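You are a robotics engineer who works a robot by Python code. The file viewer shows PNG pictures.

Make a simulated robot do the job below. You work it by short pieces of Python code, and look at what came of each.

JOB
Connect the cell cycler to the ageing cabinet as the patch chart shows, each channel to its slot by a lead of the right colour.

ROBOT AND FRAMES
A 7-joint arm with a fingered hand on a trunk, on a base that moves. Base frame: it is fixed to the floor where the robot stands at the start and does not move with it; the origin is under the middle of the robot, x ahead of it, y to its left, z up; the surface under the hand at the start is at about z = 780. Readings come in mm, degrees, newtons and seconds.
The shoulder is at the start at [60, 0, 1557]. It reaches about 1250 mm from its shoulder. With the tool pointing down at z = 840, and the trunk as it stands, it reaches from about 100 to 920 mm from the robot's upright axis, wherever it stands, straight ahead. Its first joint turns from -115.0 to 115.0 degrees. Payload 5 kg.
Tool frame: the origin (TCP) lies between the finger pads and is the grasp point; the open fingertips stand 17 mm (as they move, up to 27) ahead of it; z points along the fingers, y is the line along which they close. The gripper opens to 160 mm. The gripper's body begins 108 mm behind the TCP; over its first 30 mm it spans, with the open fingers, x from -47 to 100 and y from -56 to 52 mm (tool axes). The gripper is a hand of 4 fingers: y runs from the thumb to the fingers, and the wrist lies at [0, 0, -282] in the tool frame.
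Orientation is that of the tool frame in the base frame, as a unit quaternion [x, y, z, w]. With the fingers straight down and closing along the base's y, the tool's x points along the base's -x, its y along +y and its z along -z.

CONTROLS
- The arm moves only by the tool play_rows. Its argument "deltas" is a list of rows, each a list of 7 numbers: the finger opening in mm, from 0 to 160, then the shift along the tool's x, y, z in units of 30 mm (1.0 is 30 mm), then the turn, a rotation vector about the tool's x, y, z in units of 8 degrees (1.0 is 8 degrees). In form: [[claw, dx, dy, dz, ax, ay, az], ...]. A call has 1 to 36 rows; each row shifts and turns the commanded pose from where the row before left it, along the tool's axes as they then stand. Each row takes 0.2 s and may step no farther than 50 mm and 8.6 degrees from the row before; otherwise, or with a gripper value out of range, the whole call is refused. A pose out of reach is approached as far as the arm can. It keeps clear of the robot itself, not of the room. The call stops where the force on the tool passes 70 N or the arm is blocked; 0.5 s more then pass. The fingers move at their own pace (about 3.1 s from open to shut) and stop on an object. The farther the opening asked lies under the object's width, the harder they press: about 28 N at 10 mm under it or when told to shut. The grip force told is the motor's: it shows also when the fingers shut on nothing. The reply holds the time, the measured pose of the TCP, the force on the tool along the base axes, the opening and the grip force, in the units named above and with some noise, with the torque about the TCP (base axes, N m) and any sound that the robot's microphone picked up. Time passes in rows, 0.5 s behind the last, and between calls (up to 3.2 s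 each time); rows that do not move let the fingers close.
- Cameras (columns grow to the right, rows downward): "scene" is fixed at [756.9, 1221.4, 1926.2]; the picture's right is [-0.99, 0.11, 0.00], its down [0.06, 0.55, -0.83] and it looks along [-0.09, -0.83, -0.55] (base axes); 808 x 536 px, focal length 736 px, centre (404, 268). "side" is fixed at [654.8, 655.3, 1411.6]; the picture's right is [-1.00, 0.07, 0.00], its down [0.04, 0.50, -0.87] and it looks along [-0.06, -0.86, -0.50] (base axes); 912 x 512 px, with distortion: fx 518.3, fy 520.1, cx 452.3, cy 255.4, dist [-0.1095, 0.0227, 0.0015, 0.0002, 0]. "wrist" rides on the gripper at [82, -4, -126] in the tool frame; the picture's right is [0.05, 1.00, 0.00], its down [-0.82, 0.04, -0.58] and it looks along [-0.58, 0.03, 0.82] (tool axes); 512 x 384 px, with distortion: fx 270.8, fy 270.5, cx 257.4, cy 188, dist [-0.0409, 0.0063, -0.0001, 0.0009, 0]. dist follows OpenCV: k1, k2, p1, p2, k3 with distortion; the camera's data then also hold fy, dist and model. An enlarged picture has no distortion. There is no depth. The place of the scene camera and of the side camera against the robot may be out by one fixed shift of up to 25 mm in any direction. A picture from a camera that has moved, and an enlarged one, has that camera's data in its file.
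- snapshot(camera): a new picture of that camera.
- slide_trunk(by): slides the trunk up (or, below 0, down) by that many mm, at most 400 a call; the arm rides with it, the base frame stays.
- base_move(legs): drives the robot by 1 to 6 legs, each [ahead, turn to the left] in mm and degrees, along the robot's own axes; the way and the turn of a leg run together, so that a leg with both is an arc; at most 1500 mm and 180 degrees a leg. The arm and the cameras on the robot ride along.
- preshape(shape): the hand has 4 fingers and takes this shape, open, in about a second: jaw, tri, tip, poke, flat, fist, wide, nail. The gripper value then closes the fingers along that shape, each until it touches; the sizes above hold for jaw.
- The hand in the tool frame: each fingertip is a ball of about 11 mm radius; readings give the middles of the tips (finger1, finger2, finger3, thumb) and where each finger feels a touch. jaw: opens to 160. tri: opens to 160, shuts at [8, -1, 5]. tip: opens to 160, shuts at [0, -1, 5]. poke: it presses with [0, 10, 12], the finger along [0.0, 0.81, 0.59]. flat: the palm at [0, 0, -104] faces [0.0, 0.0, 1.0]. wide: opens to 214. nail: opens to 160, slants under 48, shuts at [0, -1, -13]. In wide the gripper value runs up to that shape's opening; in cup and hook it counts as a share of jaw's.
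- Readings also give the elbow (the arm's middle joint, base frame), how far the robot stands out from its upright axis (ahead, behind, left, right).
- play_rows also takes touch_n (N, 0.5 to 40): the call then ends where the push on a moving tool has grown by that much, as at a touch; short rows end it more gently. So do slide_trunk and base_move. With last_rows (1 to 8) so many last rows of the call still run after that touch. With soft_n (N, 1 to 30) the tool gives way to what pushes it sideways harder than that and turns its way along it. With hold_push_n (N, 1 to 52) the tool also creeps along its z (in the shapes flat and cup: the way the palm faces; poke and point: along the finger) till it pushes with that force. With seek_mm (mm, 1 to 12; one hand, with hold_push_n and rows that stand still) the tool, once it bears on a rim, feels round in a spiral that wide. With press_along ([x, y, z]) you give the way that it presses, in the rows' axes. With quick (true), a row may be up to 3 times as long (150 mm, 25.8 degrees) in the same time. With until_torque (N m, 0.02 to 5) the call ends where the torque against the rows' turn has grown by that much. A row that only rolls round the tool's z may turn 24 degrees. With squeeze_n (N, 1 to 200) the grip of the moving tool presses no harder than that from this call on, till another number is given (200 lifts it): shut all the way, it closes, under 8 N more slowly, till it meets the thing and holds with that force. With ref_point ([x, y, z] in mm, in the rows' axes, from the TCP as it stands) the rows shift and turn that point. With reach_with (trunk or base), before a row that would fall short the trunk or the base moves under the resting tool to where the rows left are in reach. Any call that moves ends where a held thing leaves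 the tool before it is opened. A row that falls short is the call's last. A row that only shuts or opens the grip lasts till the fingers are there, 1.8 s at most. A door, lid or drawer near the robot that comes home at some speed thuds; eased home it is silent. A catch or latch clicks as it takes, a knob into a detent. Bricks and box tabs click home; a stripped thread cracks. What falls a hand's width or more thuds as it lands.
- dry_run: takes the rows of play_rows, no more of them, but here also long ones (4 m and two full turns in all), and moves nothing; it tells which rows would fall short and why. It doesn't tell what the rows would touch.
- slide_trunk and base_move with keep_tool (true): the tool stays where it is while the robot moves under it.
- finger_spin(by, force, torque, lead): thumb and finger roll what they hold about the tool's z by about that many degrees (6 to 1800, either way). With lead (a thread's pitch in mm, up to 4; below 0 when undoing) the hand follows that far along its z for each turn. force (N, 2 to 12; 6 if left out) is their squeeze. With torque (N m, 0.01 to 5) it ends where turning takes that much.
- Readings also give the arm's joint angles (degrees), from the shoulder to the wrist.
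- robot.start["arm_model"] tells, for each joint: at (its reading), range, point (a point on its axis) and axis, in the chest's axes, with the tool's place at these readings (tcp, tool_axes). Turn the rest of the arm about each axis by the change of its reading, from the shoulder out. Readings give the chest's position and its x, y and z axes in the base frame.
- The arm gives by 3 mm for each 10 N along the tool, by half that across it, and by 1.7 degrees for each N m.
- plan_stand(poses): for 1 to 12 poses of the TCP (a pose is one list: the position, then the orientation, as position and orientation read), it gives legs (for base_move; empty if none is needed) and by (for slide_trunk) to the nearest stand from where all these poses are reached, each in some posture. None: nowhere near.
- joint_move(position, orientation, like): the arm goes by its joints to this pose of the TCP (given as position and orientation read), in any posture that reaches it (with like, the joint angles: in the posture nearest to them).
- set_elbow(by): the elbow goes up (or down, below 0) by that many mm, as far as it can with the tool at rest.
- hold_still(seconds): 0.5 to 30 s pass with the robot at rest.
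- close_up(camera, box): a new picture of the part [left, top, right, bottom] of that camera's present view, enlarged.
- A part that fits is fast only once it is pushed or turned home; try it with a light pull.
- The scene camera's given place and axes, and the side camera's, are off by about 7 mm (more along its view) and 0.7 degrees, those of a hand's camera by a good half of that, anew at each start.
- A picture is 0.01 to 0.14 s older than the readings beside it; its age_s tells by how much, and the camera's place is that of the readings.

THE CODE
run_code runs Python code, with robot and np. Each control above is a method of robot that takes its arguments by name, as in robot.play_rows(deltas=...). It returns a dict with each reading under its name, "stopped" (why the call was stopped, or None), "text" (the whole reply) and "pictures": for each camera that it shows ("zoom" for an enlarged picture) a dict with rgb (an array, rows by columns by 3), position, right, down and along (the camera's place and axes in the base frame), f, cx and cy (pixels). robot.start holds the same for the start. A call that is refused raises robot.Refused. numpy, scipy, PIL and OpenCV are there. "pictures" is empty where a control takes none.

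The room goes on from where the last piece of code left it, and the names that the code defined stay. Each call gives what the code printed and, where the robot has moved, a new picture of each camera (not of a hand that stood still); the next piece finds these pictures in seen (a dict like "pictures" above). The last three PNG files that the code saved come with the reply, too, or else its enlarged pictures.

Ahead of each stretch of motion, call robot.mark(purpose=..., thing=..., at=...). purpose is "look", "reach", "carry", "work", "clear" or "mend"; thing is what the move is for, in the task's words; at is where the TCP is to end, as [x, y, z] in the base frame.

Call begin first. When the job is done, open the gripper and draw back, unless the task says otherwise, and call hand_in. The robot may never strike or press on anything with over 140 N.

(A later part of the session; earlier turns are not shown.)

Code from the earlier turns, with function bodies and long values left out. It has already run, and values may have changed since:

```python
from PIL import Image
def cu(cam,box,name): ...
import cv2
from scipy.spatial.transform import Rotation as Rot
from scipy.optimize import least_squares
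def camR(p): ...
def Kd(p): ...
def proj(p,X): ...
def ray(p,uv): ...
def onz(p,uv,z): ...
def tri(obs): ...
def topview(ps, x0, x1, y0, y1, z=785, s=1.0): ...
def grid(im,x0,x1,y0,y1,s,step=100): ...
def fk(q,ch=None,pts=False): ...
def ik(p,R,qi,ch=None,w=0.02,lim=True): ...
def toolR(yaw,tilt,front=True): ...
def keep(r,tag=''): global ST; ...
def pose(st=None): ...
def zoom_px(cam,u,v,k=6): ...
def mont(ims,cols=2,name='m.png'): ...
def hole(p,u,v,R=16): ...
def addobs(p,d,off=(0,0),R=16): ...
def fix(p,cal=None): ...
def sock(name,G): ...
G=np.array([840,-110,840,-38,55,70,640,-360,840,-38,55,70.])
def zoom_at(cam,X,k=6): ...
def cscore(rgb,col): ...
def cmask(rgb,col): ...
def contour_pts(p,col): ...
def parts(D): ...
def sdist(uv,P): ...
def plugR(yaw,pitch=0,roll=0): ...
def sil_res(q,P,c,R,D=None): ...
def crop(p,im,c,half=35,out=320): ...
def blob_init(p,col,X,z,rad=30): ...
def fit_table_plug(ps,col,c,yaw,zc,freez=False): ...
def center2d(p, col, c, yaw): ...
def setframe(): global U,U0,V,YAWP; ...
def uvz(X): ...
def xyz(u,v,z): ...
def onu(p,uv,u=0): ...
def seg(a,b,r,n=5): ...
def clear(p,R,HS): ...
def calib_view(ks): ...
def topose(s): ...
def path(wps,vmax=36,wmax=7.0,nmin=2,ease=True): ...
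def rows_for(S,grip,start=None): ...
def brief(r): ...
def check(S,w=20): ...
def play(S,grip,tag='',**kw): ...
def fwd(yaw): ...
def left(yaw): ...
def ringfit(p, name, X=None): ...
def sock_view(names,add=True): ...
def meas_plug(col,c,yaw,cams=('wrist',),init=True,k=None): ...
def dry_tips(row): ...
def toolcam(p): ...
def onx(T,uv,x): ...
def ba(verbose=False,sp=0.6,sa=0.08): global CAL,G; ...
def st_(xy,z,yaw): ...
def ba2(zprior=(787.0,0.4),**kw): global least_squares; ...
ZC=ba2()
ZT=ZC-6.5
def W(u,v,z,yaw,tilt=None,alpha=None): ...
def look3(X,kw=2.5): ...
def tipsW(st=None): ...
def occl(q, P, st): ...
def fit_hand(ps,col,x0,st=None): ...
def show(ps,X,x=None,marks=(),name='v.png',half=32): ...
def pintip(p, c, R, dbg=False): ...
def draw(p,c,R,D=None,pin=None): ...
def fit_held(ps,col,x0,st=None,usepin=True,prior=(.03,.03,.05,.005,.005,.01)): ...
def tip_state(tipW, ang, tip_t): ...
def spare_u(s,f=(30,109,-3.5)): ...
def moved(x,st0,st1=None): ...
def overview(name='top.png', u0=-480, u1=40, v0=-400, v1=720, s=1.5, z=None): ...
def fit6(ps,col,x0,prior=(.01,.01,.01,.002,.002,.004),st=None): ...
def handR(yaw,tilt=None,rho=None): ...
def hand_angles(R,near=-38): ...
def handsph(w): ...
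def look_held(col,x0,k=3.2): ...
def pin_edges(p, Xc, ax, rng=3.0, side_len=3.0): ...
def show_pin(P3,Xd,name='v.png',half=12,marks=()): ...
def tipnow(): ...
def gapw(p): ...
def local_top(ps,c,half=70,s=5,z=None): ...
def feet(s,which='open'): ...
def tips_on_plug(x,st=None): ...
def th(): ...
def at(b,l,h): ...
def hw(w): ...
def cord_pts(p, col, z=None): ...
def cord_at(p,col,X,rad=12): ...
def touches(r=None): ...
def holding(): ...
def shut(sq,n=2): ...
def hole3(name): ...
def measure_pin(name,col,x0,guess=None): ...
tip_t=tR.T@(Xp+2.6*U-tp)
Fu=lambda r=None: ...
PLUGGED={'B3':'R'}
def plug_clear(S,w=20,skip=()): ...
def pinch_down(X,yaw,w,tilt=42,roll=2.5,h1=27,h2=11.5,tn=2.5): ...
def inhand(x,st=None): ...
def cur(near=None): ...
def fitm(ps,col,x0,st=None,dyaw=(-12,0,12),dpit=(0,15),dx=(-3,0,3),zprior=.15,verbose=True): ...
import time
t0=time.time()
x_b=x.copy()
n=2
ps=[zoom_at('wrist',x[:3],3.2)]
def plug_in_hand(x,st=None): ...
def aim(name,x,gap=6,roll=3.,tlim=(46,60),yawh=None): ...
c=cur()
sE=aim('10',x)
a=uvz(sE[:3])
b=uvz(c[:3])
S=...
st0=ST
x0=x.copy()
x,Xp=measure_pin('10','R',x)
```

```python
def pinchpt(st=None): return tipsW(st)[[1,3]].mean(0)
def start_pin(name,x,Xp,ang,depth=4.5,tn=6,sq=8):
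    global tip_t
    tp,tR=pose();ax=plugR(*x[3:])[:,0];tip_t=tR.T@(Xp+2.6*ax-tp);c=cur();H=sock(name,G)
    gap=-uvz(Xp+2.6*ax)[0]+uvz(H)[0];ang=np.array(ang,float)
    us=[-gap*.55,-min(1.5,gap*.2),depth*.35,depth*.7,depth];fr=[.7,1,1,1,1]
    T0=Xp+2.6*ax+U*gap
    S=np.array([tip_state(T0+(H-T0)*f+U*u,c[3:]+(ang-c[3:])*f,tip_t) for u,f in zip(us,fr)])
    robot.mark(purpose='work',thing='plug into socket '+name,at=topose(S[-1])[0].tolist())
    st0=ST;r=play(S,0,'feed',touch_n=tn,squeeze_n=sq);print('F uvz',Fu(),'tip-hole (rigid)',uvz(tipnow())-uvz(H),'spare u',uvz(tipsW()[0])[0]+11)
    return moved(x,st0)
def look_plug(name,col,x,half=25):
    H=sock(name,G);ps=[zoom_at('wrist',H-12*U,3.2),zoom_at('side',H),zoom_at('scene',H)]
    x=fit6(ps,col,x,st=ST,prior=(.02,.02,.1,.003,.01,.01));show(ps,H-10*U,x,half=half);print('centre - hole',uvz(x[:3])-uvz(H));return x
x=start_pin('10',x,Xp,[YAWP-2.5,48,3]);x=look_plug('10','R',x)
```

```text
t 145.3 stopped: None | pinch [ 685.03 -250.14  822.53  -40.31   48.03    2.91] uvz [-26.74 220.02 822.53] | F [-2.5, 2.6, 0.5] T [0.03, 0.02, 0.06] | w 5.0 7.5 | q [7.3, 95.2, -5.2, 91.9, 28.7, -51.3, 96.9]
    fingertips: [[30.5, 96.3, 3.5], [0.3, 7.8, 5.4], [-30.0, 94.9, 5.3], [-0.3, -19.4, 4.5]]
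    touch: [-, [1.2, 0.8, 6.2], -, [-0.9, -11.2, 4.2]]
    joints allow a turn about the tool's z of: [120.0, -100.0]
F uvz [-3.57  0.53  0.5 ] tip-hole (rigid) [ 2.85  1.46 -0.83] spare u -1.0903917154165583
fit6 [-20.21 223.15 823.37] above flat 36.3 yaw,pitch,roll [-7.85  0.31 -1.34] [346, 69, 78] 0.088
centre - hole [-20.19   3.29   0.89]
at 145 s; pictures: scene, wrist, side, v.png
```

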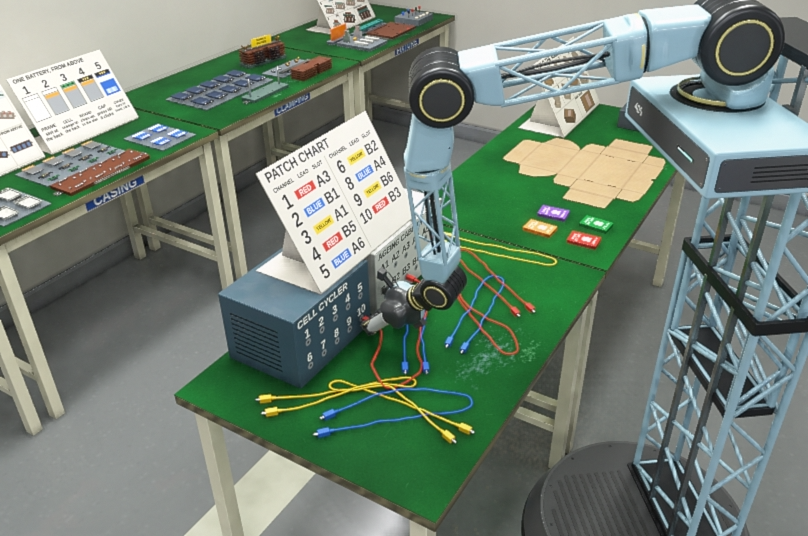

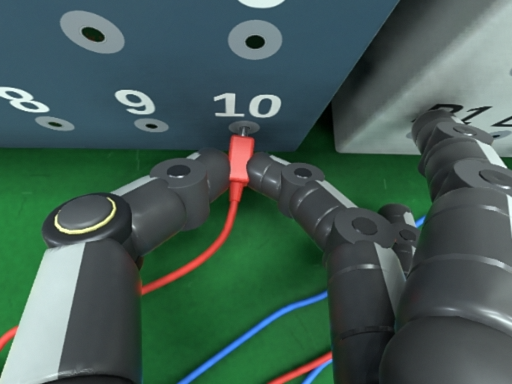

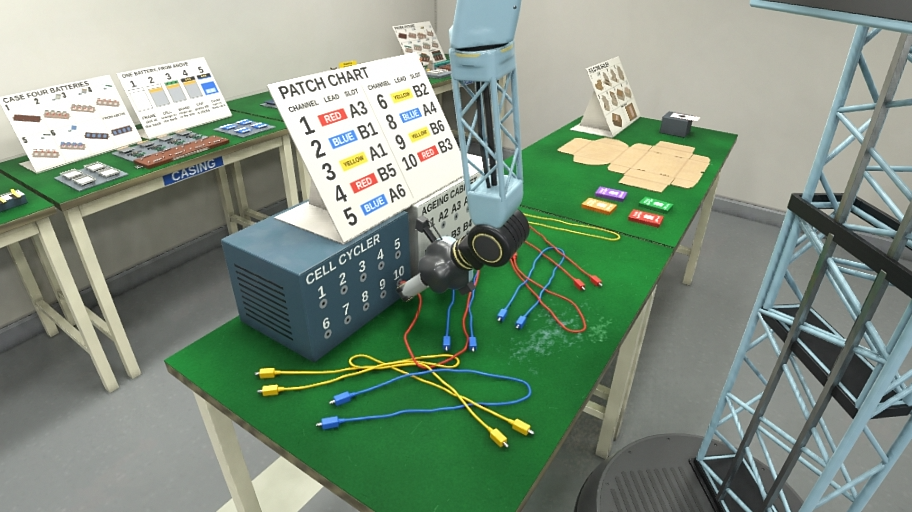

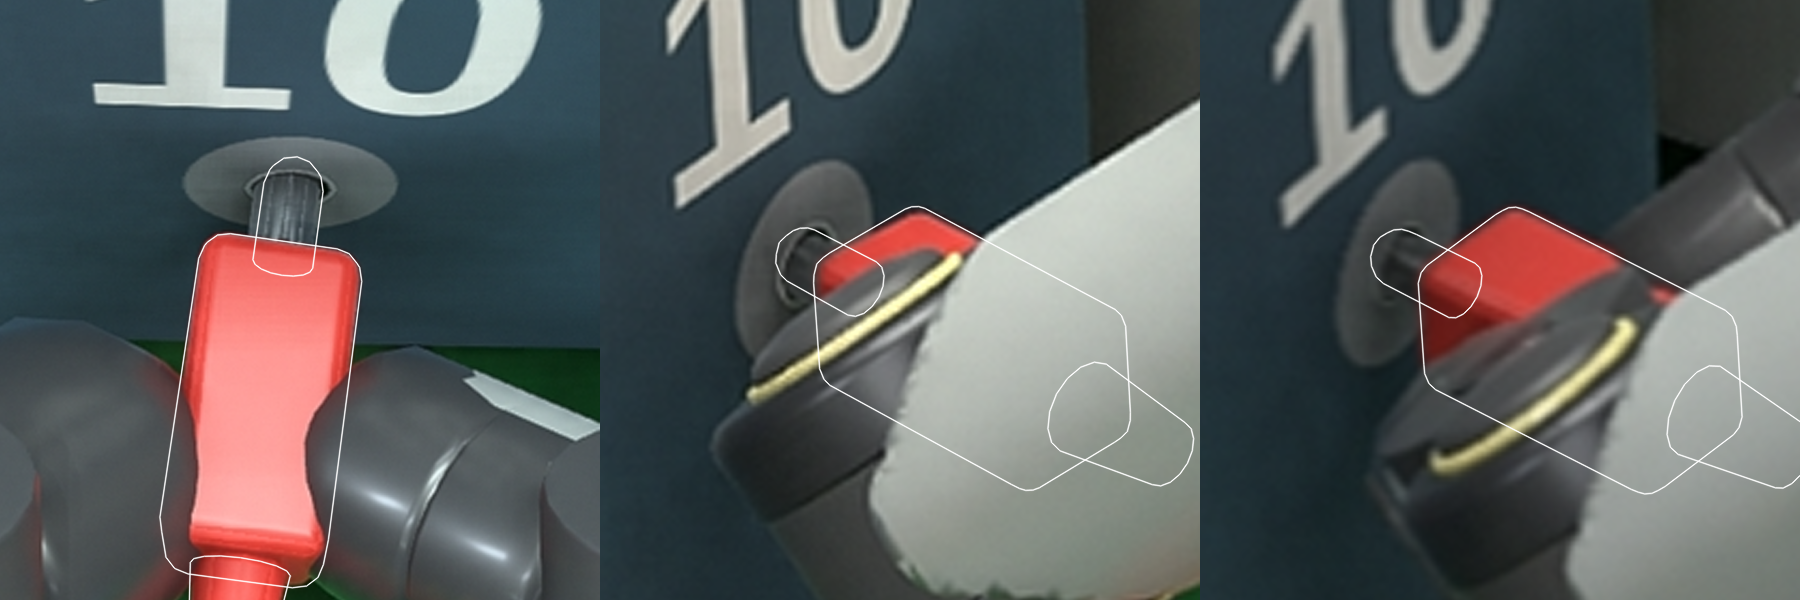

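```python
def push_home(name,x,ang,over=5.5,sq=12,tn=24):
    c=cur();H=sock(name,G);P=pinchpt();Rp=plugR(*x[3:]);ax=Rp[:,0]
    lever=(x[:3]-P)@ax+22.6-3
    side=V*(ax@V)*lever+np.array([0,0,np.clip(ax[2]*lever*.5,-1.5,1.5)])
    go=-(uvz(x[:3])[0]-uvz(H)[0])-14+over
    tp,tR=pose();pt=tR.T@(P-tp);ang=np.array(ang,float)
    S=np.array([tip_state(P+side*f+U*go*g,c[3:]+(ang-c[3:])*h,pt) for f,g,h in((.7,.12,.5),(1,.35,.9),(1,.6,1),(1,.8,1),(1,1,1))])
    print('side',uvz(side)-uvz(side*0),'go',round(go,1))
    r=play(S,0,'push',touch_n=tn,squeeze_n=sq);print('F uvz',Fu());return r
def pull_check(f=4.):
    c=cur();d=(-Fu()[0]+f)/1.55;s2=c.copy();s2[:3]-=U*d
    r=play(np.array([c+(s2-c)*.6,s2,s2]),0,'pull');print('pull',round(d,1),'F uvz',Fu(),'hand moved',uvz(cur()[:3])-uvz(c[:3]));return Fu()[0]
r=push_home('10',x,[YAWP-5.5,54,3])
if 'snap' in r['text']: pull_check()
x=look_plug('10','R',np.r_[sock('10',G)-14*U,YAWP,0,0])
```

```text
side [ 0.   -3.6   0.07] go 11.7
t 146.6 stopped: None | pinch [ 689.55 -259.28  822.63  -42.89   53.71    3.3 ] uvz [-17.58 215.53 822.63] | F [-6.8, 7.4, -1.0] T [-0.01, -0.03, -0.07] | w 5.0 12.1 | q [6.0, 97.8, -5.3, 89.3, 33.7, -56.3, 96.3]
    fingertips: [[30.5, 96.3, 3.5], [0.0, 6.8, 7.0], [-30.0, 94.9, 5.3], [0.6, -17.6, 2.7]]
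    touch: [[36.0, 94.4, 11.6], [0.2, 1.4, 5.8], -, [0.6, -11.1, 4.0]]
    joints allow a turn about the tool's z of: [110.0, -100.0]
    heard: snap
F uvz [-9.9   1.71 -1.  ]
t 147.7 stopped: None | pinch [ 687.56 -259.09  822.45  -43.03   53.98    3.14] uvz [-19.28 214.47 822.45] | F [4.5, -3.2, -0.9] T [0.02, 0.01, -0.02] | w 5.0 12.2 | q [5.5, 97.9, -5.6, 89.6, 33.9, -56.7, 97.0]
    fingertips: [[30.5, 96.3, 3.5], [0.0, 6.8, 7.0], [-30.0, 94.9, 5.3], [0.6, -17.6, 2.7]]
    touch: [-, [0.2, 1.2, 4.5], -, [-0.3, -12.2, 3.9]]
    joints allow a turn about the tool's z of: [110.0, -100.0]
pull 9.0 F uvz [ 5.52  0.21 -0.9 ] hand moved [-1.69 -1.06 -0.18]
fit6 [-14.29 221.8  824.63] above flat 37.5 yaw,pitch,roll [-1.12 -2.45  0.71] [292, 77, 72] 0.075
centre - hole [-14.27   1.94   2.15]
at 148 s; pictures: scene, wrist, side, v.png
```

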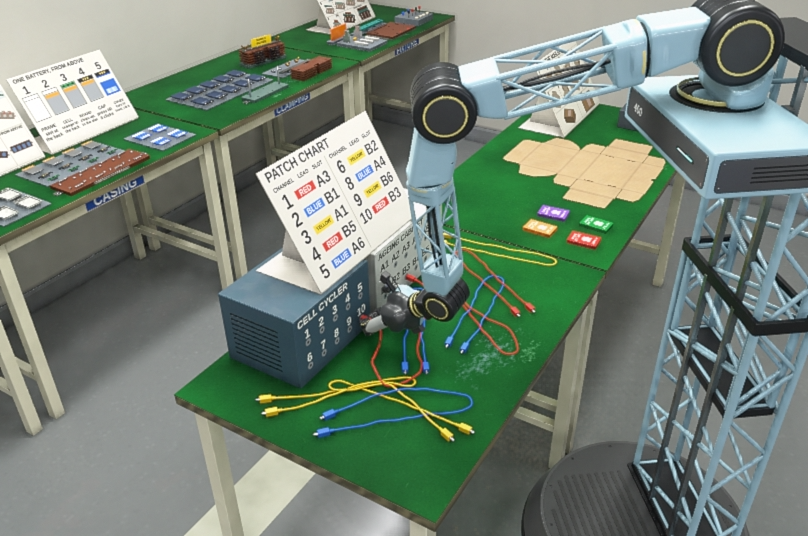

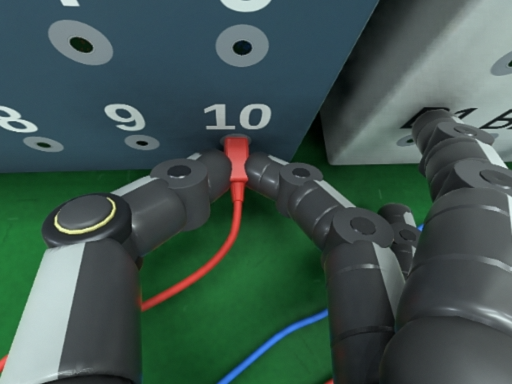

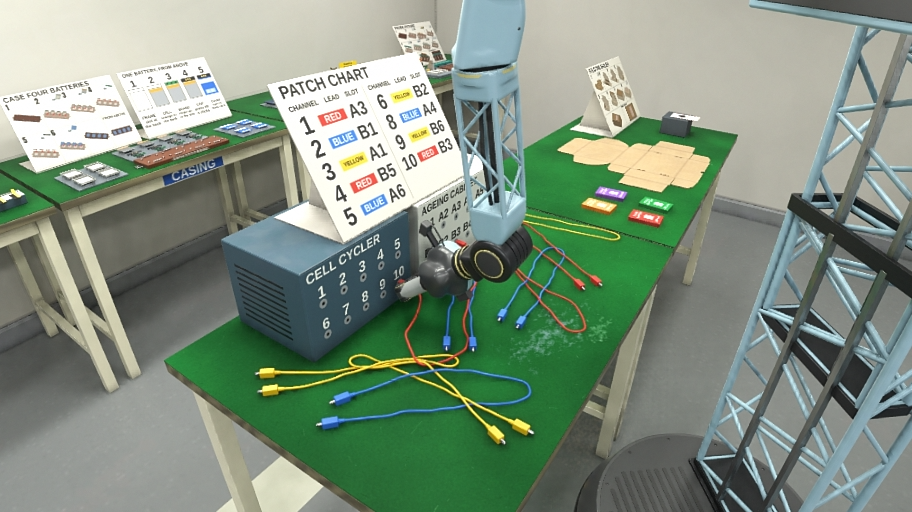

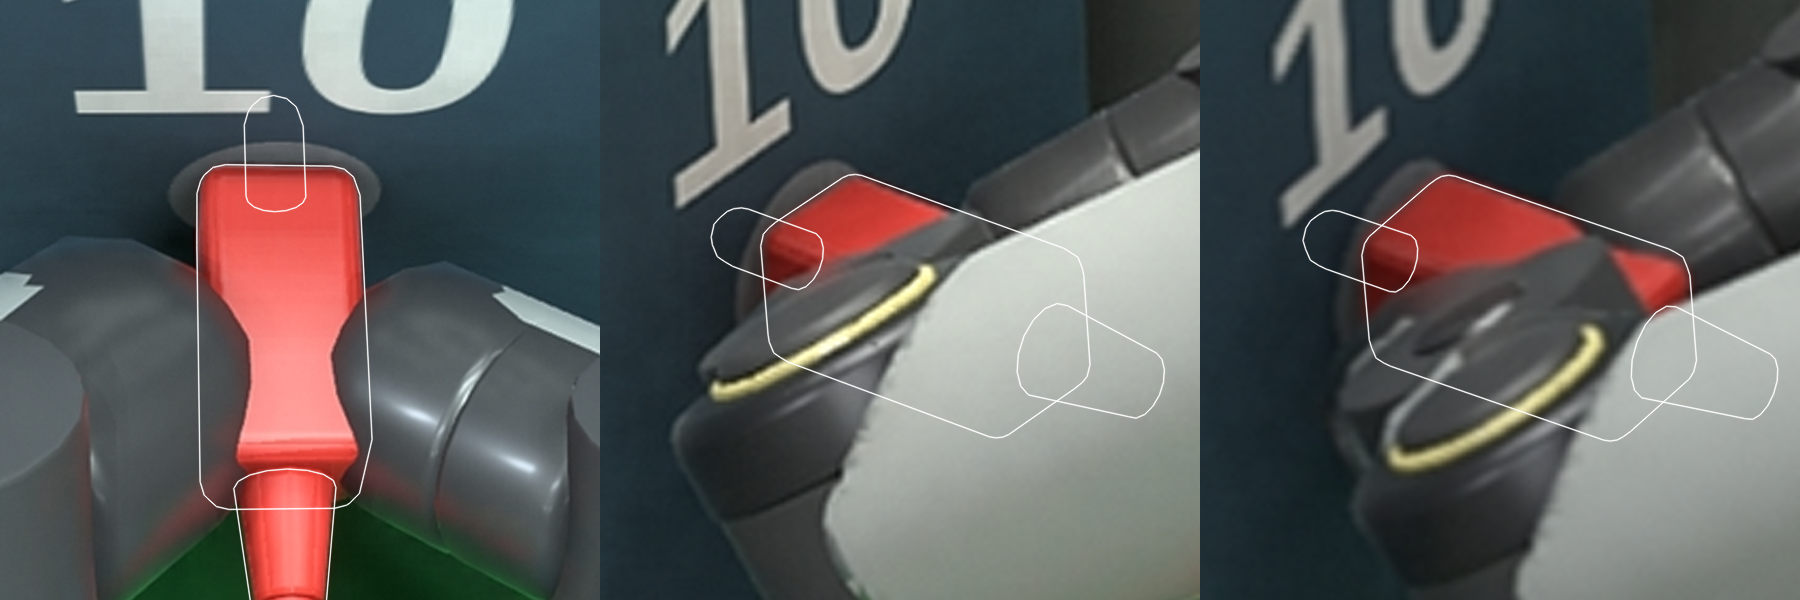

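```python
PLUGGED['10']='R'
overview(u0=-460,u1=100,v0=-400,v1=680)
p=robot.close_up(camera='side',box=[240,335,560,465])['pictures']['zoom'];Image.fromarray(p['rgb']).save('m.png');print(p['rgb'].shape)
```

```text
(514, 912, 3)
at 148 s; pictures: top.png, m.png
```

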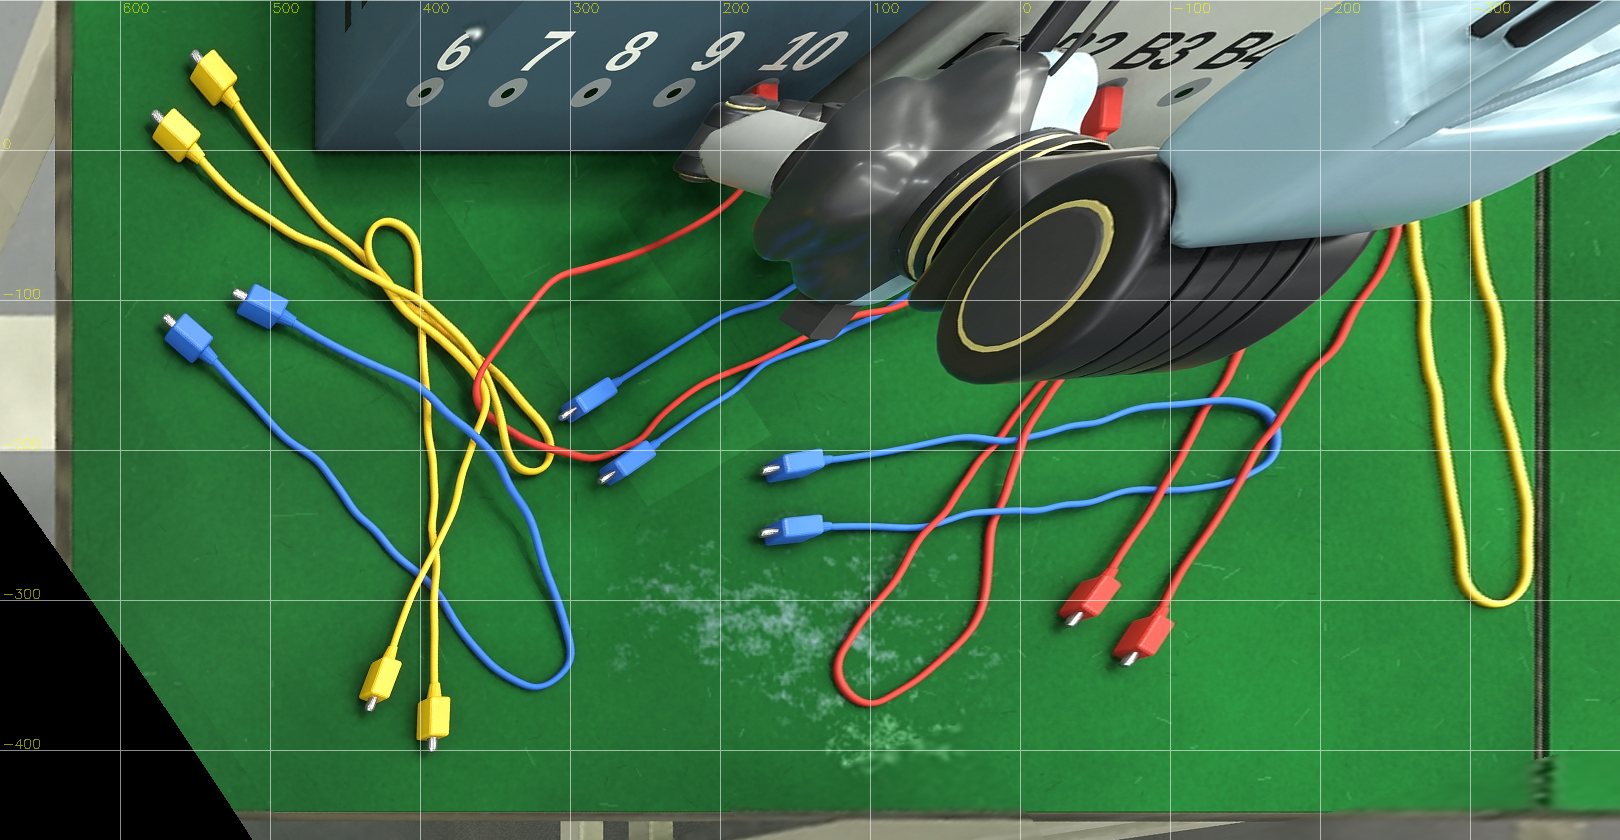

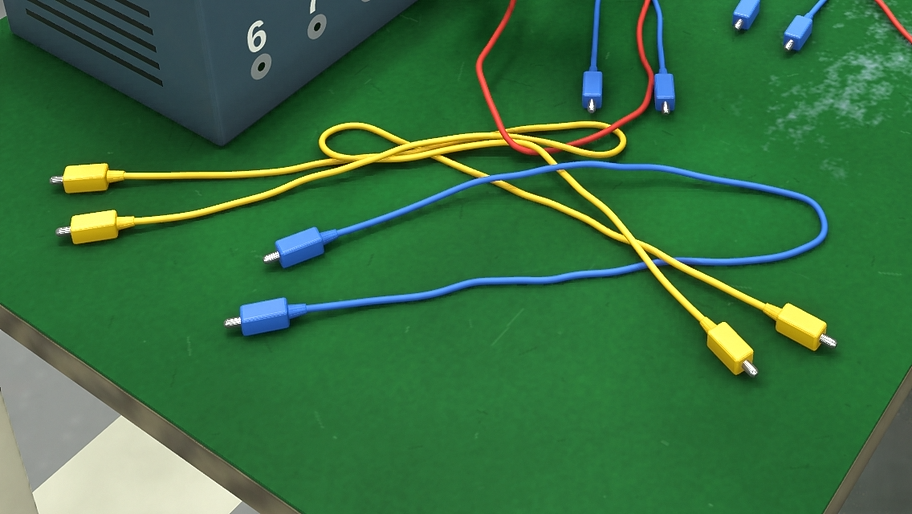

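```python
p=zoom_at('side',xyz(-140,375,ZC),6);q=zoom_at('scene',xyz(-140,375,ZC),6)
ims=[cv2.resize(i['rgb'],None,fx=1.9,fy=1.9,interpolation=cv2.INTER_CUBIC) for i in (p,)]
Image.fromarray(ims[0]).save('m.png')
o,px=local_top([p,q],xyz(-140,375,ZC),half=100,s=4.5);mont(o,2,'v.png')
```

```text
at 148 s; pictures: m.png, v.png
```

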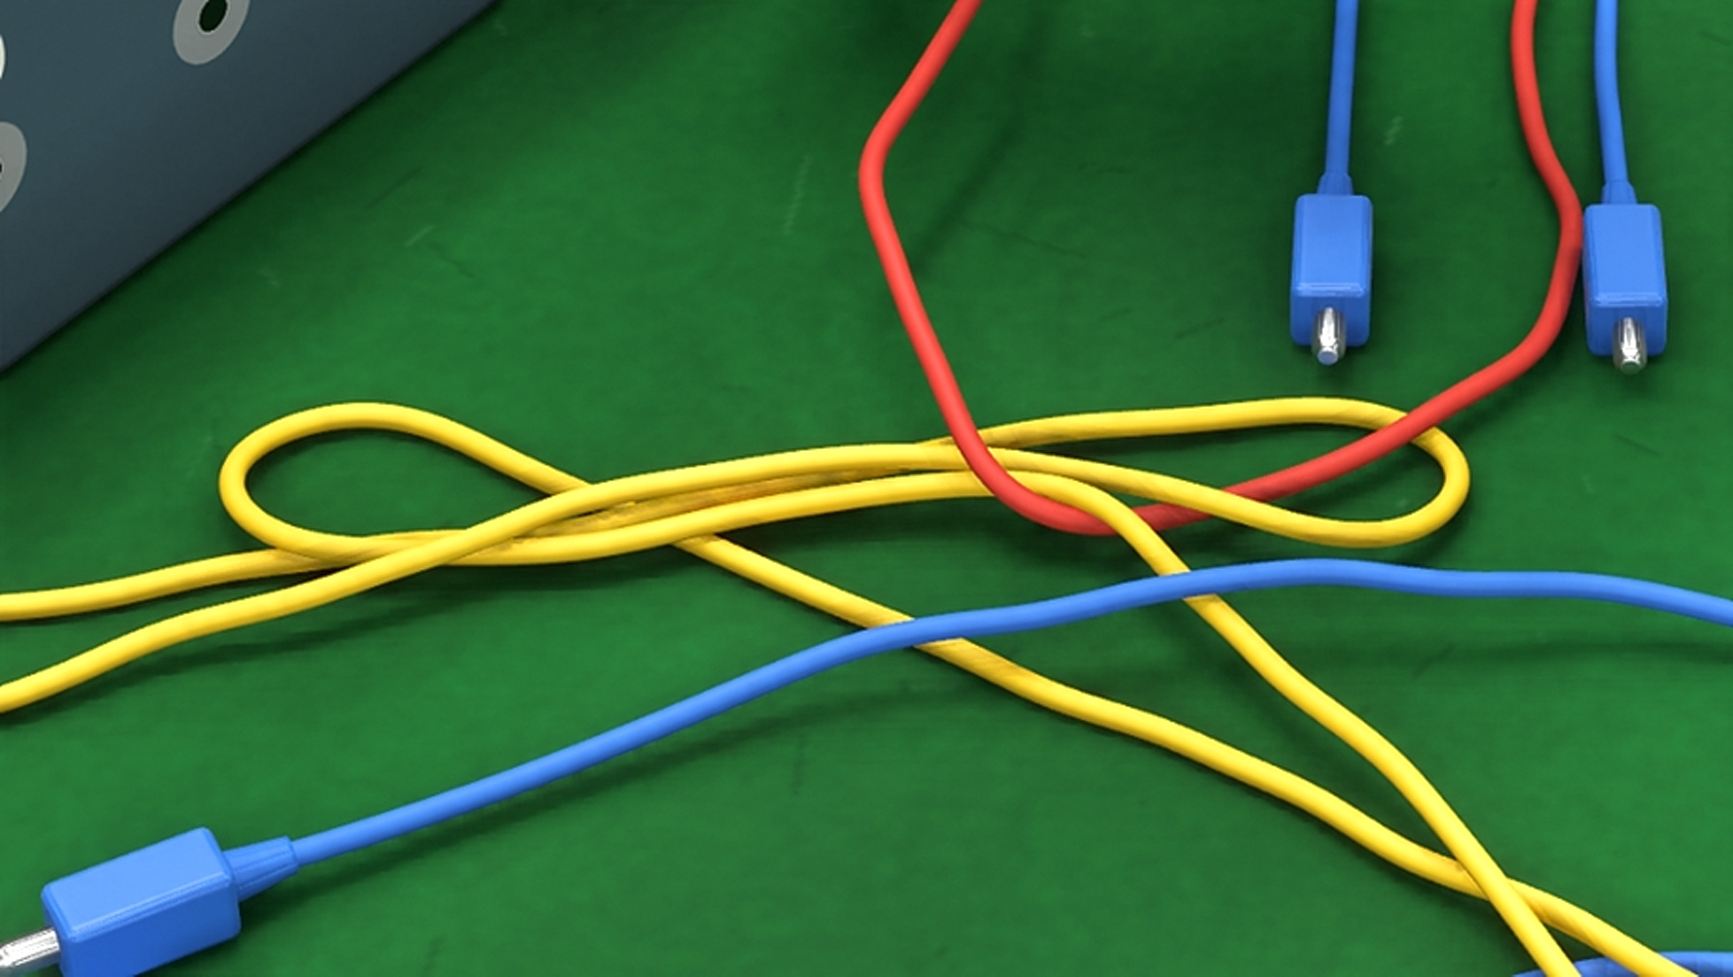

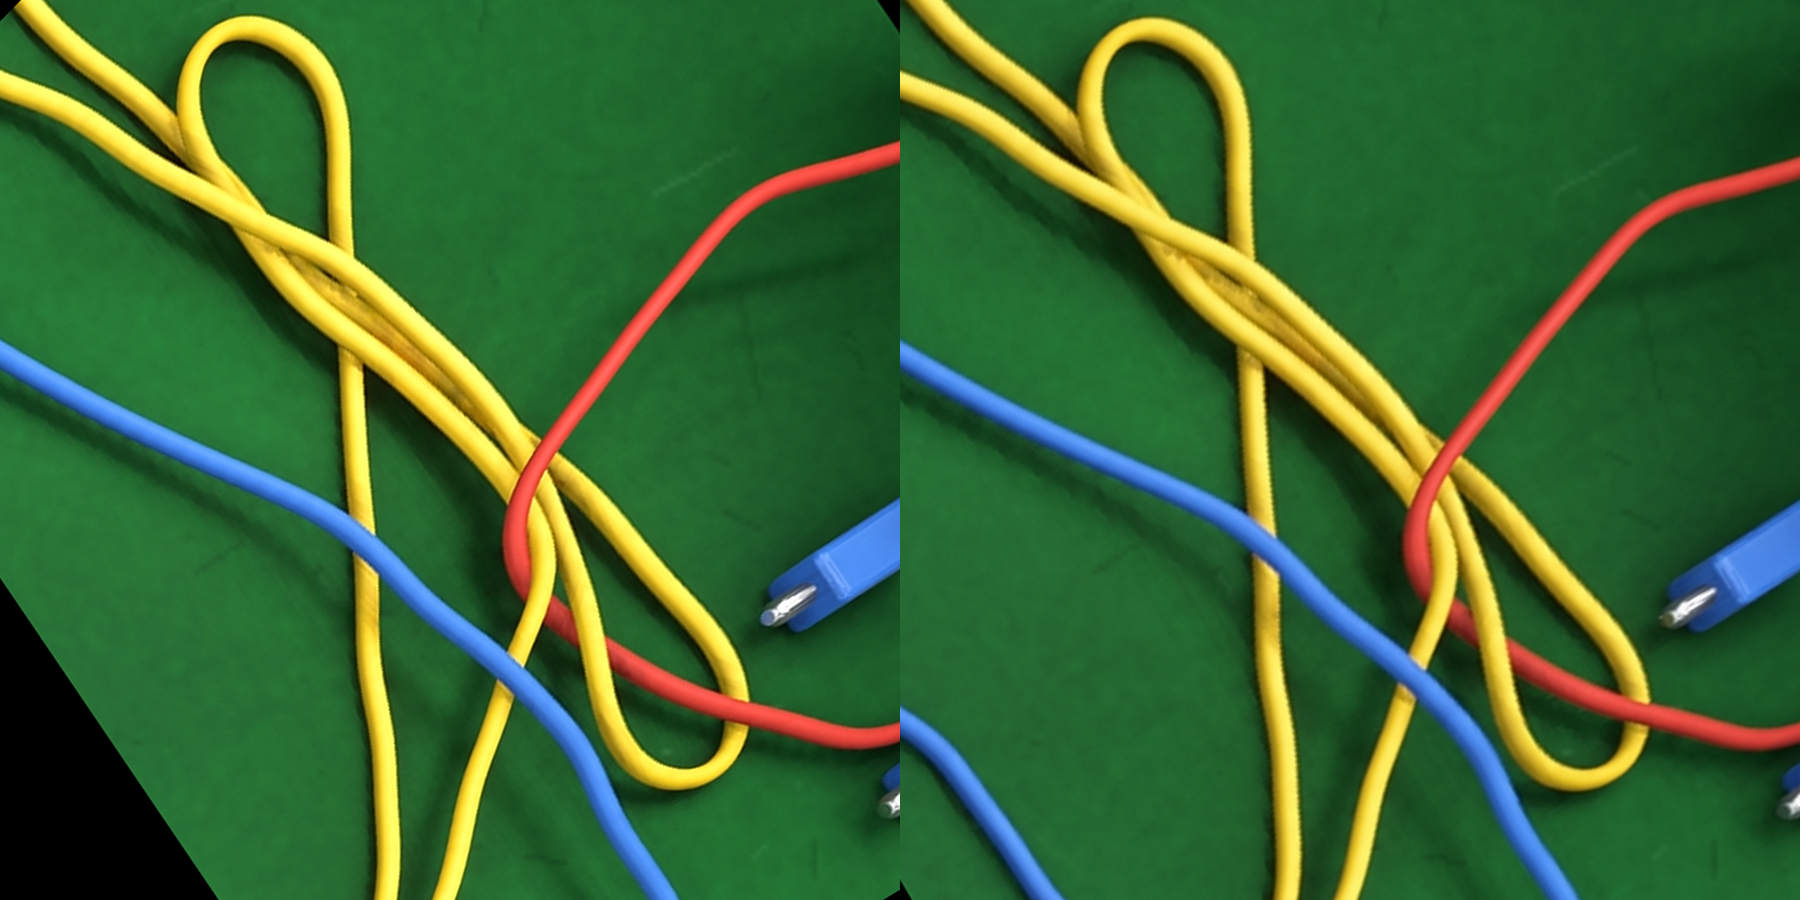

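```python
def meas(col,u,v,yaw,cams=('side','scene'),init=True):
    c,y,ims=meas_plug(col,xyz(u,v,ZC),YAWP+yaw,cams,init);y=(y-YAWP-yaw+180)%360-180+yaw+YAWP;print('   rel yaw',round(y-YAWP,1));return c,y,ims
Y1l=meas('Y',10,563,42);Y1r=meas('Y',48,537,37);B1l=meas('B',-126,555,50);B1r=meas('B',-104,505,62)
mont(Y1l[2]+Y1r[2]+B1l[2]+B1r[2],4,'m.png')
c=cur();a=uvz(Y1l[0])
for psi in (60,64,68,72): print(psi,check([W(a[0],a[1],ZT+13,YAWP+psi,0,-1)],28))
b=uvz(Y1r[0])
for psi in (74,78,82,86): print(psi,check([W(b[0],b[1],ZT+13,YAWP+psi,0,-1)],28))
S=path([c,W(-42,222,848,YAWP-5,52,5),W(-115,390,875,YAWP+15,38,4),W(-100,560,860,YAWP+48,17,1),W(-25,580,835,YAWP+68,3,-1),W(a[0]-2,a[1]+2,ZT+40,YAWP+68,0,-1)],vmax=44,wmax=7.5)
print(len(S),check(S,28),plug_clear(S,22)[:4]);print(robot.dry_run(deltas=rows_for(S,28))['text'])
print(robot.plan_stand(poses=[np.r_[topose(s)[0],Rot.from_matrix(topose(s)[1]).as_quat()].tolist() for s in (W(a[0],a[1],ZT+13,YAWP+68,0,-1),W(b[0],b[1],ZT+13,YAWP+82,0,-1))])['text'])
```

```text
plug [921.68   1.65 787.08] 9.0 res 0.14 uvz [  7.01 563.91 787.08]
   rel yaw 46.6
plug [936.99 -41.3  787.08] 3.0 res 0.16 uvz [ 45.35 539.23 787.08]
   rel yaw 40.6
plug [810.07  77.2  787.08] 11.1 res 0.06 uvz [-127.52  555.62  787.08]
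   rel yaw 48.7
plug [796.78  25.56 787.08] 25.8 res 0.07 uvz [-106.51  506.6   787.08]
   rel yaw 63.4
60 [ -8.23 143.31  -0.35]
64 [ -1.55 144.04  -0.35]
68 [  5.52 144.96  -0.35]
72 [ 12.96 146.06  -0.35]
74 [ -7.87 130.02  -0.35]
78 [  0.04 131.81  -0.35]
82 [  4.07 130.91  -0.35]
86 [  5.59 129.53  -0.35]
17 [-7.79 79.18 26.65] [ 1. 23. 47. 81.]
would fall short: row 17 (row 17: the arm is stretched; short by 12.0 mm and 1.0 degrees; the last pose is in reach with the trunk moved by -50.0 mm; with reach_with the robot looks for a place from which the rows are in reach)
fingertips at the last pose, as now bent (base frame): [[994.0, -61.0, 821.0], [923.0, 0.0, 820.0], [942.0, -91.0, 820.0], [911.0, 21.0, 824.0]]
legs: [[225.0, 0.0]]
by: -100.0
at 148 s; pictures: scene, wrist, side, m.png
```

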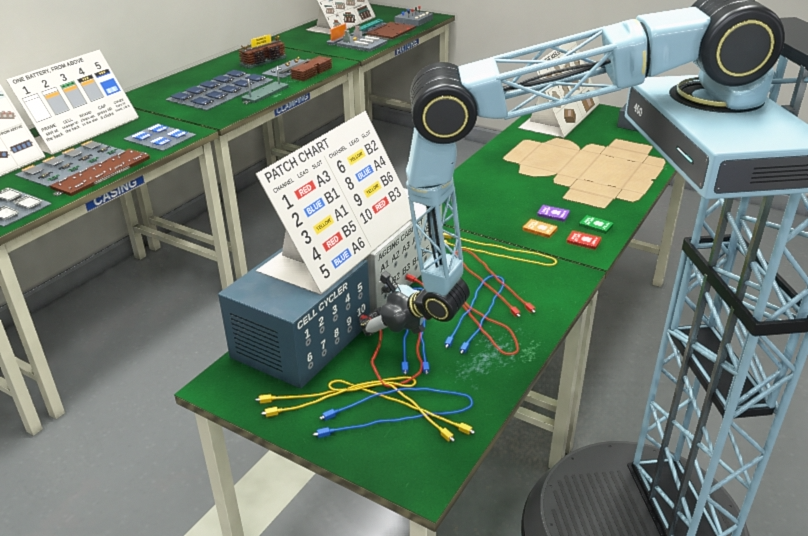

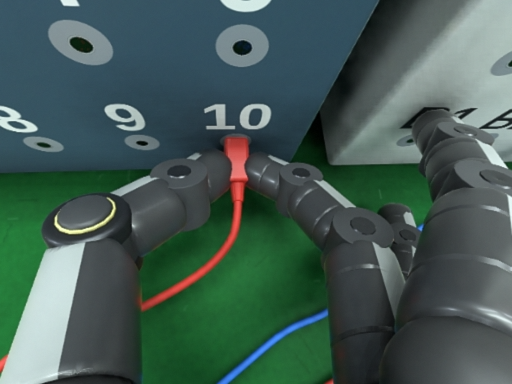

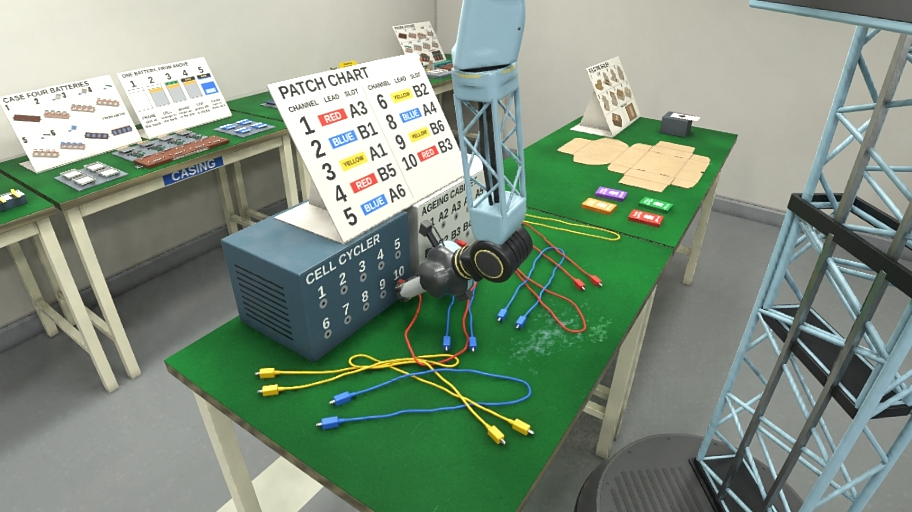

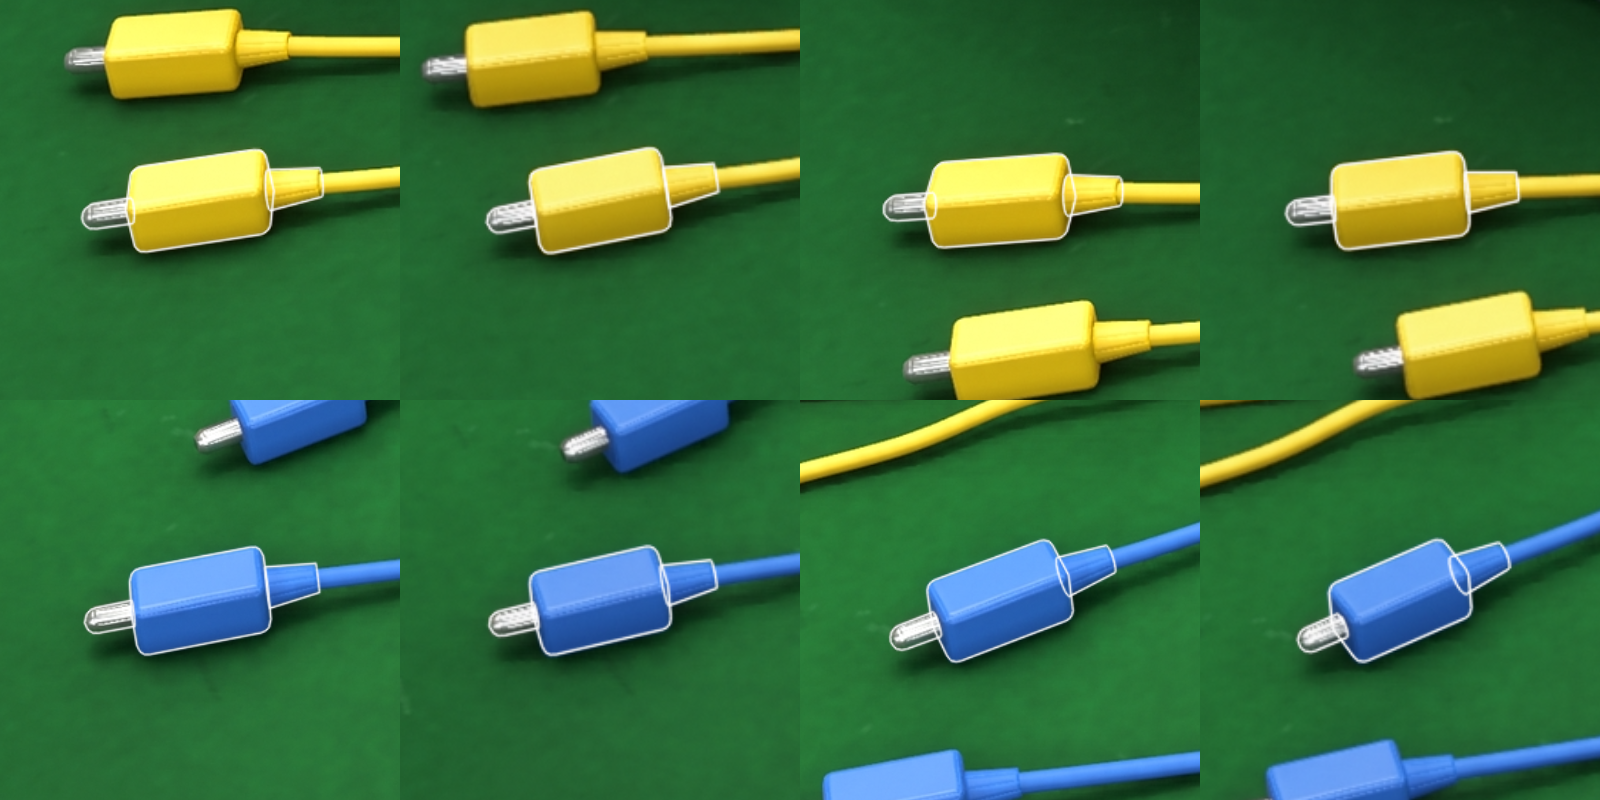

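```python
def release(w=20,name=''):
    f=Fu()[0];back=np.clip(f/1.55,-3,5)       # take the pull's preload out of the command as the fingers open
    tp,tR=pose();d=tR.T@(U*back)/30
    robot.mark(purpose='clear',thing='plug in socket '+name,at=(tp-U*25+[0,0,22]).tolist())
    r=keep(robot.play_rows(deltas=[[w,*(d*.9),0,0,0],[w,0,0,0,0,0,0]]),'open');brief(r)
c=cur();a=uvz(Y1l[0])
mid=W(-130,400,880,YAWP+16,37,4)
S1=path([c,W(-44,216,848,YAWP-5,52,5),mid],vmax=44,wmax=7.5)
S2=path([mid,W(-125,565,862,YAWP+48,18,1),W(-45,590,838,YAWP+68,4,-1),W(a[0]-3,a[1]+2,ZT+38,YAWP+68,0,-1)],vmax=44,wmax=7.5)
print(len(S1),len(S2),check(S1,24),check(S2,28))
assert check(S2,28)[0]>4
release(20,'10')
robot.mark(purpose='reach',thing='yellow lead plug left of the cycler',at=topose(S2[-1])[0].tolist())
r=play(S1,22,'reach')
r=keep(robot.slide_trunk(by=-200,keep_tool=True),'trunk');brief(r)
S2=path([cur(),W(-125,565,862,YAWP+48,18,1),W(-45,590,838,YAWP+68,4,-1),W(a[0]-3,a[1]+2,ZT+38,YAWP+68,0,-1)],vmax=44,wmax=7.5)
t=robot.dry_run(deltas=rows_for(S2,26))['text'];print(t);assert 'every row' in t
r=play(S2,26,'reach')
cA,yA,ims=meas_plug('Y',Y1l[0],Y1l[1],('wrist',),init=False);mont(ims,1,'m.png');print(yA-YAWP)
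```

```text
8 12 [13.98 83.71 37.66] [ 7.29 95.07 24.65]
t 148.6 stopped: None | pinch [ 688.85 -258.59  822.83  -42.93   53.76    3.28] uvz [-18.56 215.65 822.83] | F [-0.1, -0.1, 0.0] T [0.02, -0.03, -0.03] | w 9.9 0.0 | q [5.6, 97.8, -5.6, 89.7, 33.9, -56.5, 96.9]
    fingertips: [[30.5, 96.3, 3.5], [-0.2, 9.1, 5.9], [-30.0, 94.9, 5.3], [0.1, -20.1, 2.5]]
    joints allow a turn about the tool's z of: [110.0, -100.0]
t 150.7 stopped: None | pinch [713.11 -46.64 879.77 -22.01  37.23   3.95] uvz [-128.72  398.34  879.77] | F [0.1, -0.3, 0.5] T [0.0, -0.01, 0.03] | w 22.7 0.0 | q [-3.5, 83.8, 0.4, 101.9, 27.8, -42.5, 87.2]
    fingertips: [[30.2, 122.2, -11.9], [-0.2, 20.7, 6.4], [-29.8, 124.1, -14.9], [-0.3, -24.0, 3.9]]
    joints allow a turn about the tool's z of: [140.0, -160.0]
t 154.1 stopped: None | pinch [713.41 -46.44 880.27 -22.01  37.23   3.95] uvz [-128.6   398.68  880.27] | F [0.4, -0.8, -0.2] T [-0.02, -0.03, 0.02] | w 22.7 0.0 | q [-4.8, 60.5, -1.1, 119.5, 30.2, -36.9, 84.9]
    fingertips: [[30.2, 122.2, -11.9], [-0.2, 20.7, 6.4], [-29.8, 124.1, -14.9], [-0.3, -24.0, 3.9]]
every row is in reach
fingertips at the last pose, as now bent (base frame): [[1008.0, -83.0, 833.0], [930.0, -11.0, 817.0], [957.0, -115.0, 836.0], [907.0, 27.0, 820.0]]
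t 157.0 stopped: None | pinch [921.05   7.58 819.4   30.63  -0.06  -1.09] uvz [  2.89 568.22 819.4 ] | F [-0.5, -0.3, 0.0] T [0.01, 0.02, 0.03] | w 26.0 0.0 | q [-1.7, 81.6, -3.6, 52.2, 6.2, 47.0, 56.3]
    fingertips: [[30.2, 122.2, -11.9], [-0.6, 22.5, 5.0], [-29.8, 124.1, -14.9], [0.2, -26.3, 4.8]]
    joints allow a turn about the tool's z of: [130.0, -250.0]
plug [920.03   1.05 787.08] 9.0 res 0.03 uvz [  6.06 562.42 787.08]
46.62211837748229
at 157 s; pictures: scene, wrist, side, m.png
```

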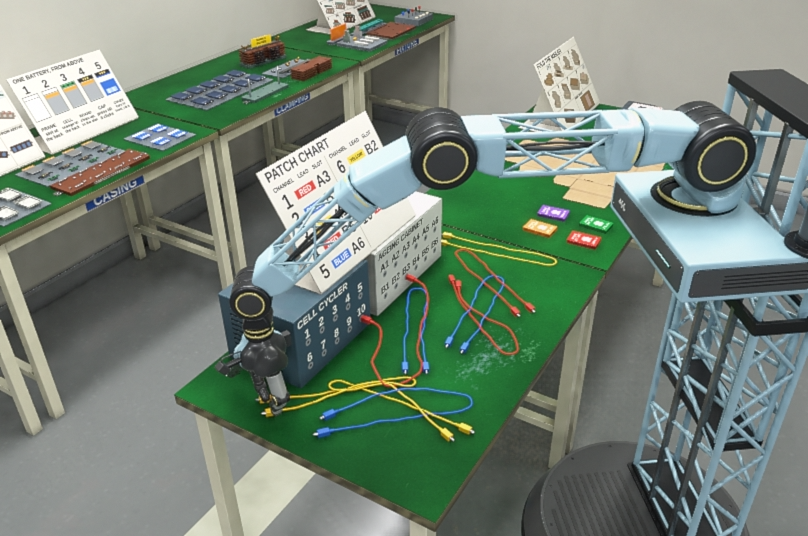

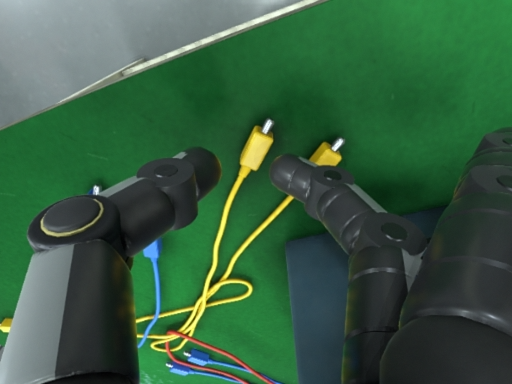

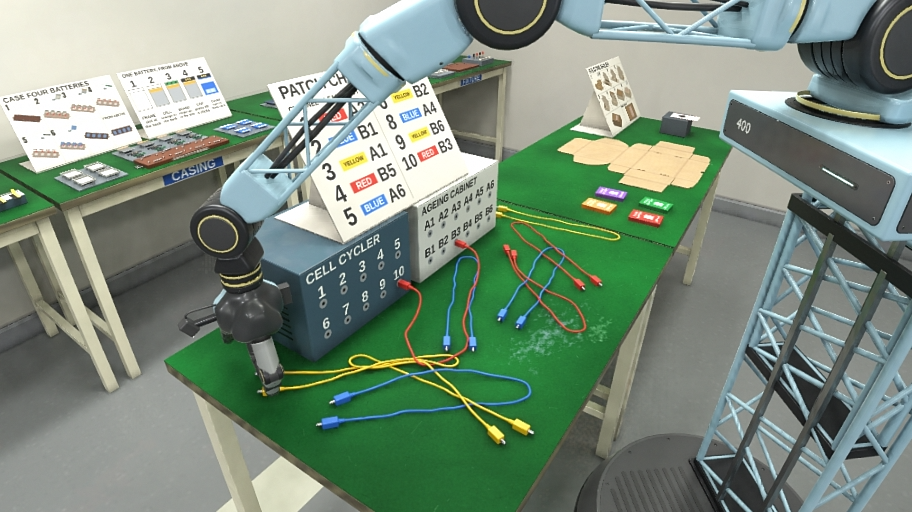

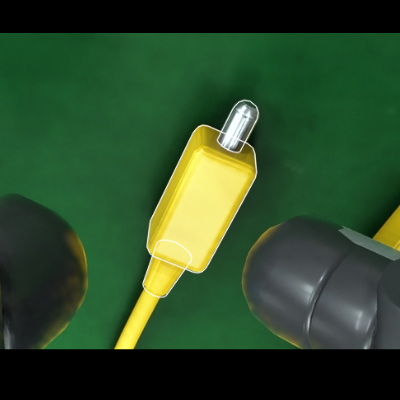

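```python
def release(w=20,name=''):
    f=Fu()[0];back=np.clip(f/1.55,-3,5);tp,tR=pose();d=tR.T@(U*back)/30
    robot.mark(purpose='clear',thing='plug in socket '+name,at=(tp-U*25+[0,0,22]).tolist())
    r=keep(robot.play_rows(deltas=[[0,*(d*.9),0,0,0],[w,0,0,0,0,0,0]]),'open');brief(r)
def seated(names=None,name='s.png'):
    out=[]
    for n in (names or PLUGGED):
        H=sock(n,G);ps=[zoom_at(cm,H-13*U) for cm in('side','scene')]
        x=fit6(ps,PLUGGED[n],np.r_[H-14*U,YAWP,0,0]);print('   ',n,'centre - hole',(uvz(x[:3])-uvz(H)).round(1))
        out.append(crop(ps[0],draw(ps[0],x[:3],plugR(*x[3:])),x[:3],30,300))
    mont(out,6,name)
seated()
def grab(col,c,y,yaw=None,w=22,back=3.5,sq=5,roll=-.8,side=0):
    yaw=y if yaw is None else yaw
    X=c-fwd(y)*back+left(yaw)*side;robot.mark(purpose='reach',thing={'R':'red','Y':'yellow','B':'blue'}[col]+' lead plug',at=[X[0],X[1],ZT+18])
    r=pinch_down(X,yaw,w,0,roll,h1=27,h2=9,tn=2.5)
    if cur()[2]-ZT>16.5: print('stopped high');return None
    r=keep(robot.play_rows(deltas=[[0,0,0,0,0,0,0]]*2,squeeze_n=sq,hold_push_n=3),'close');brief(r);th();print('holding',holding())
    x=np.r_[c,(y+yaw)/2,0,0];ps=[zoom_at('wrist',c,3.2)];x=fitm(ps,col,x,ST,dyaw=(-8,6),dpit=(0,),dx=(-2,2),zprior=.4);tips_on_plug(x);show(ps,x[:3],x);return x
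xA=grab('Y',cA,yA,YAWP+67.5,26)
```

```text
fit6 [-14.15   5.44 822.24] above flat 35.2 yaw,pitch,roll [-2.42  1.84  1.63] [281, 255] 0.063
    B3 centre - hole [-14.2   1.   -0.1]
fit6 [-12.91 220.02 822.74] above flat 35.7 yaw,pitch,roll [-0.28  0.5   2.14] [319, 274] 0.069
    10 centre - hole [-12.9   0.2   0.3]
t 159.2 stopped: stopped in row 8: the force on the tool changed by as much as was asked; the commanded pose now lies on the row's line, as far along as the tool got | pinch [916.86  -0.44 792.8   30.13  -0.01  -0.83] uvz [  4.47 559.31 792.8 ] | F [0.7, -0.1, 1.5] T [0.0, -0.01, 0.0] | w 26.6 0.1 | q [-1.3, 83.6, -3.7, 51.3, 6.3, 45.7, 56.3]
    fingertips: [[30.2, 122.2, -11.9], [-0.6, 22.5, 5.0], [-29.8, 124.1, -14.9], [0.2, -26.3, 4.8]]
    touch: [-, [-0.7, 25.7, 14.8], -, -]
    joints allow a turn about the tool's z of: [130.0, -250.0]
   tip heights [27.53 12.09 30.52 13.  ]
t 160.9 stopped: None | pinch [915.16  -1.03 793.    30.13   0.02  -0.94] uvz [  3.48 557.8  793.  ] | F [-0.9, 0.2, 2.4] T [0.04, 0.07, 0.03] | w 8.9 4.7 | q [-1.3, 83.5, -3.7, 51.4, 6.4, 45.7, 56.2]
    mean force: [-0.21, 0.32, 2.03]
    fingertips: [[29.9, 110.3, -3.8], [0.3, 16.3, 5.2], [-30.4, 110.3, -4.4], [-0.6, -16.6, 4.7]]
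    touch: [-, [1.2, 7.8, 7.6], -, [-1.9, -9.5, 9.4]]
    joints allow a turn about the tool's z of: [130.0, -250.0]
   tip heights [19.61 12.15 20.19 13.19]
holding True
fit [  6.19 563.62 788.24] above flat 1.2 yaw,pitch,roll [57.6 -0.2  0.2] inliers 106 [319]
finger, thumb in plug frame [ -3.23 -16.8    4.54] [-9.89 15.42  5.45] mid [-6.56 -0.69  4.99]
at 161 s; pictures: scene, wrist, side, s.png, v.png
```

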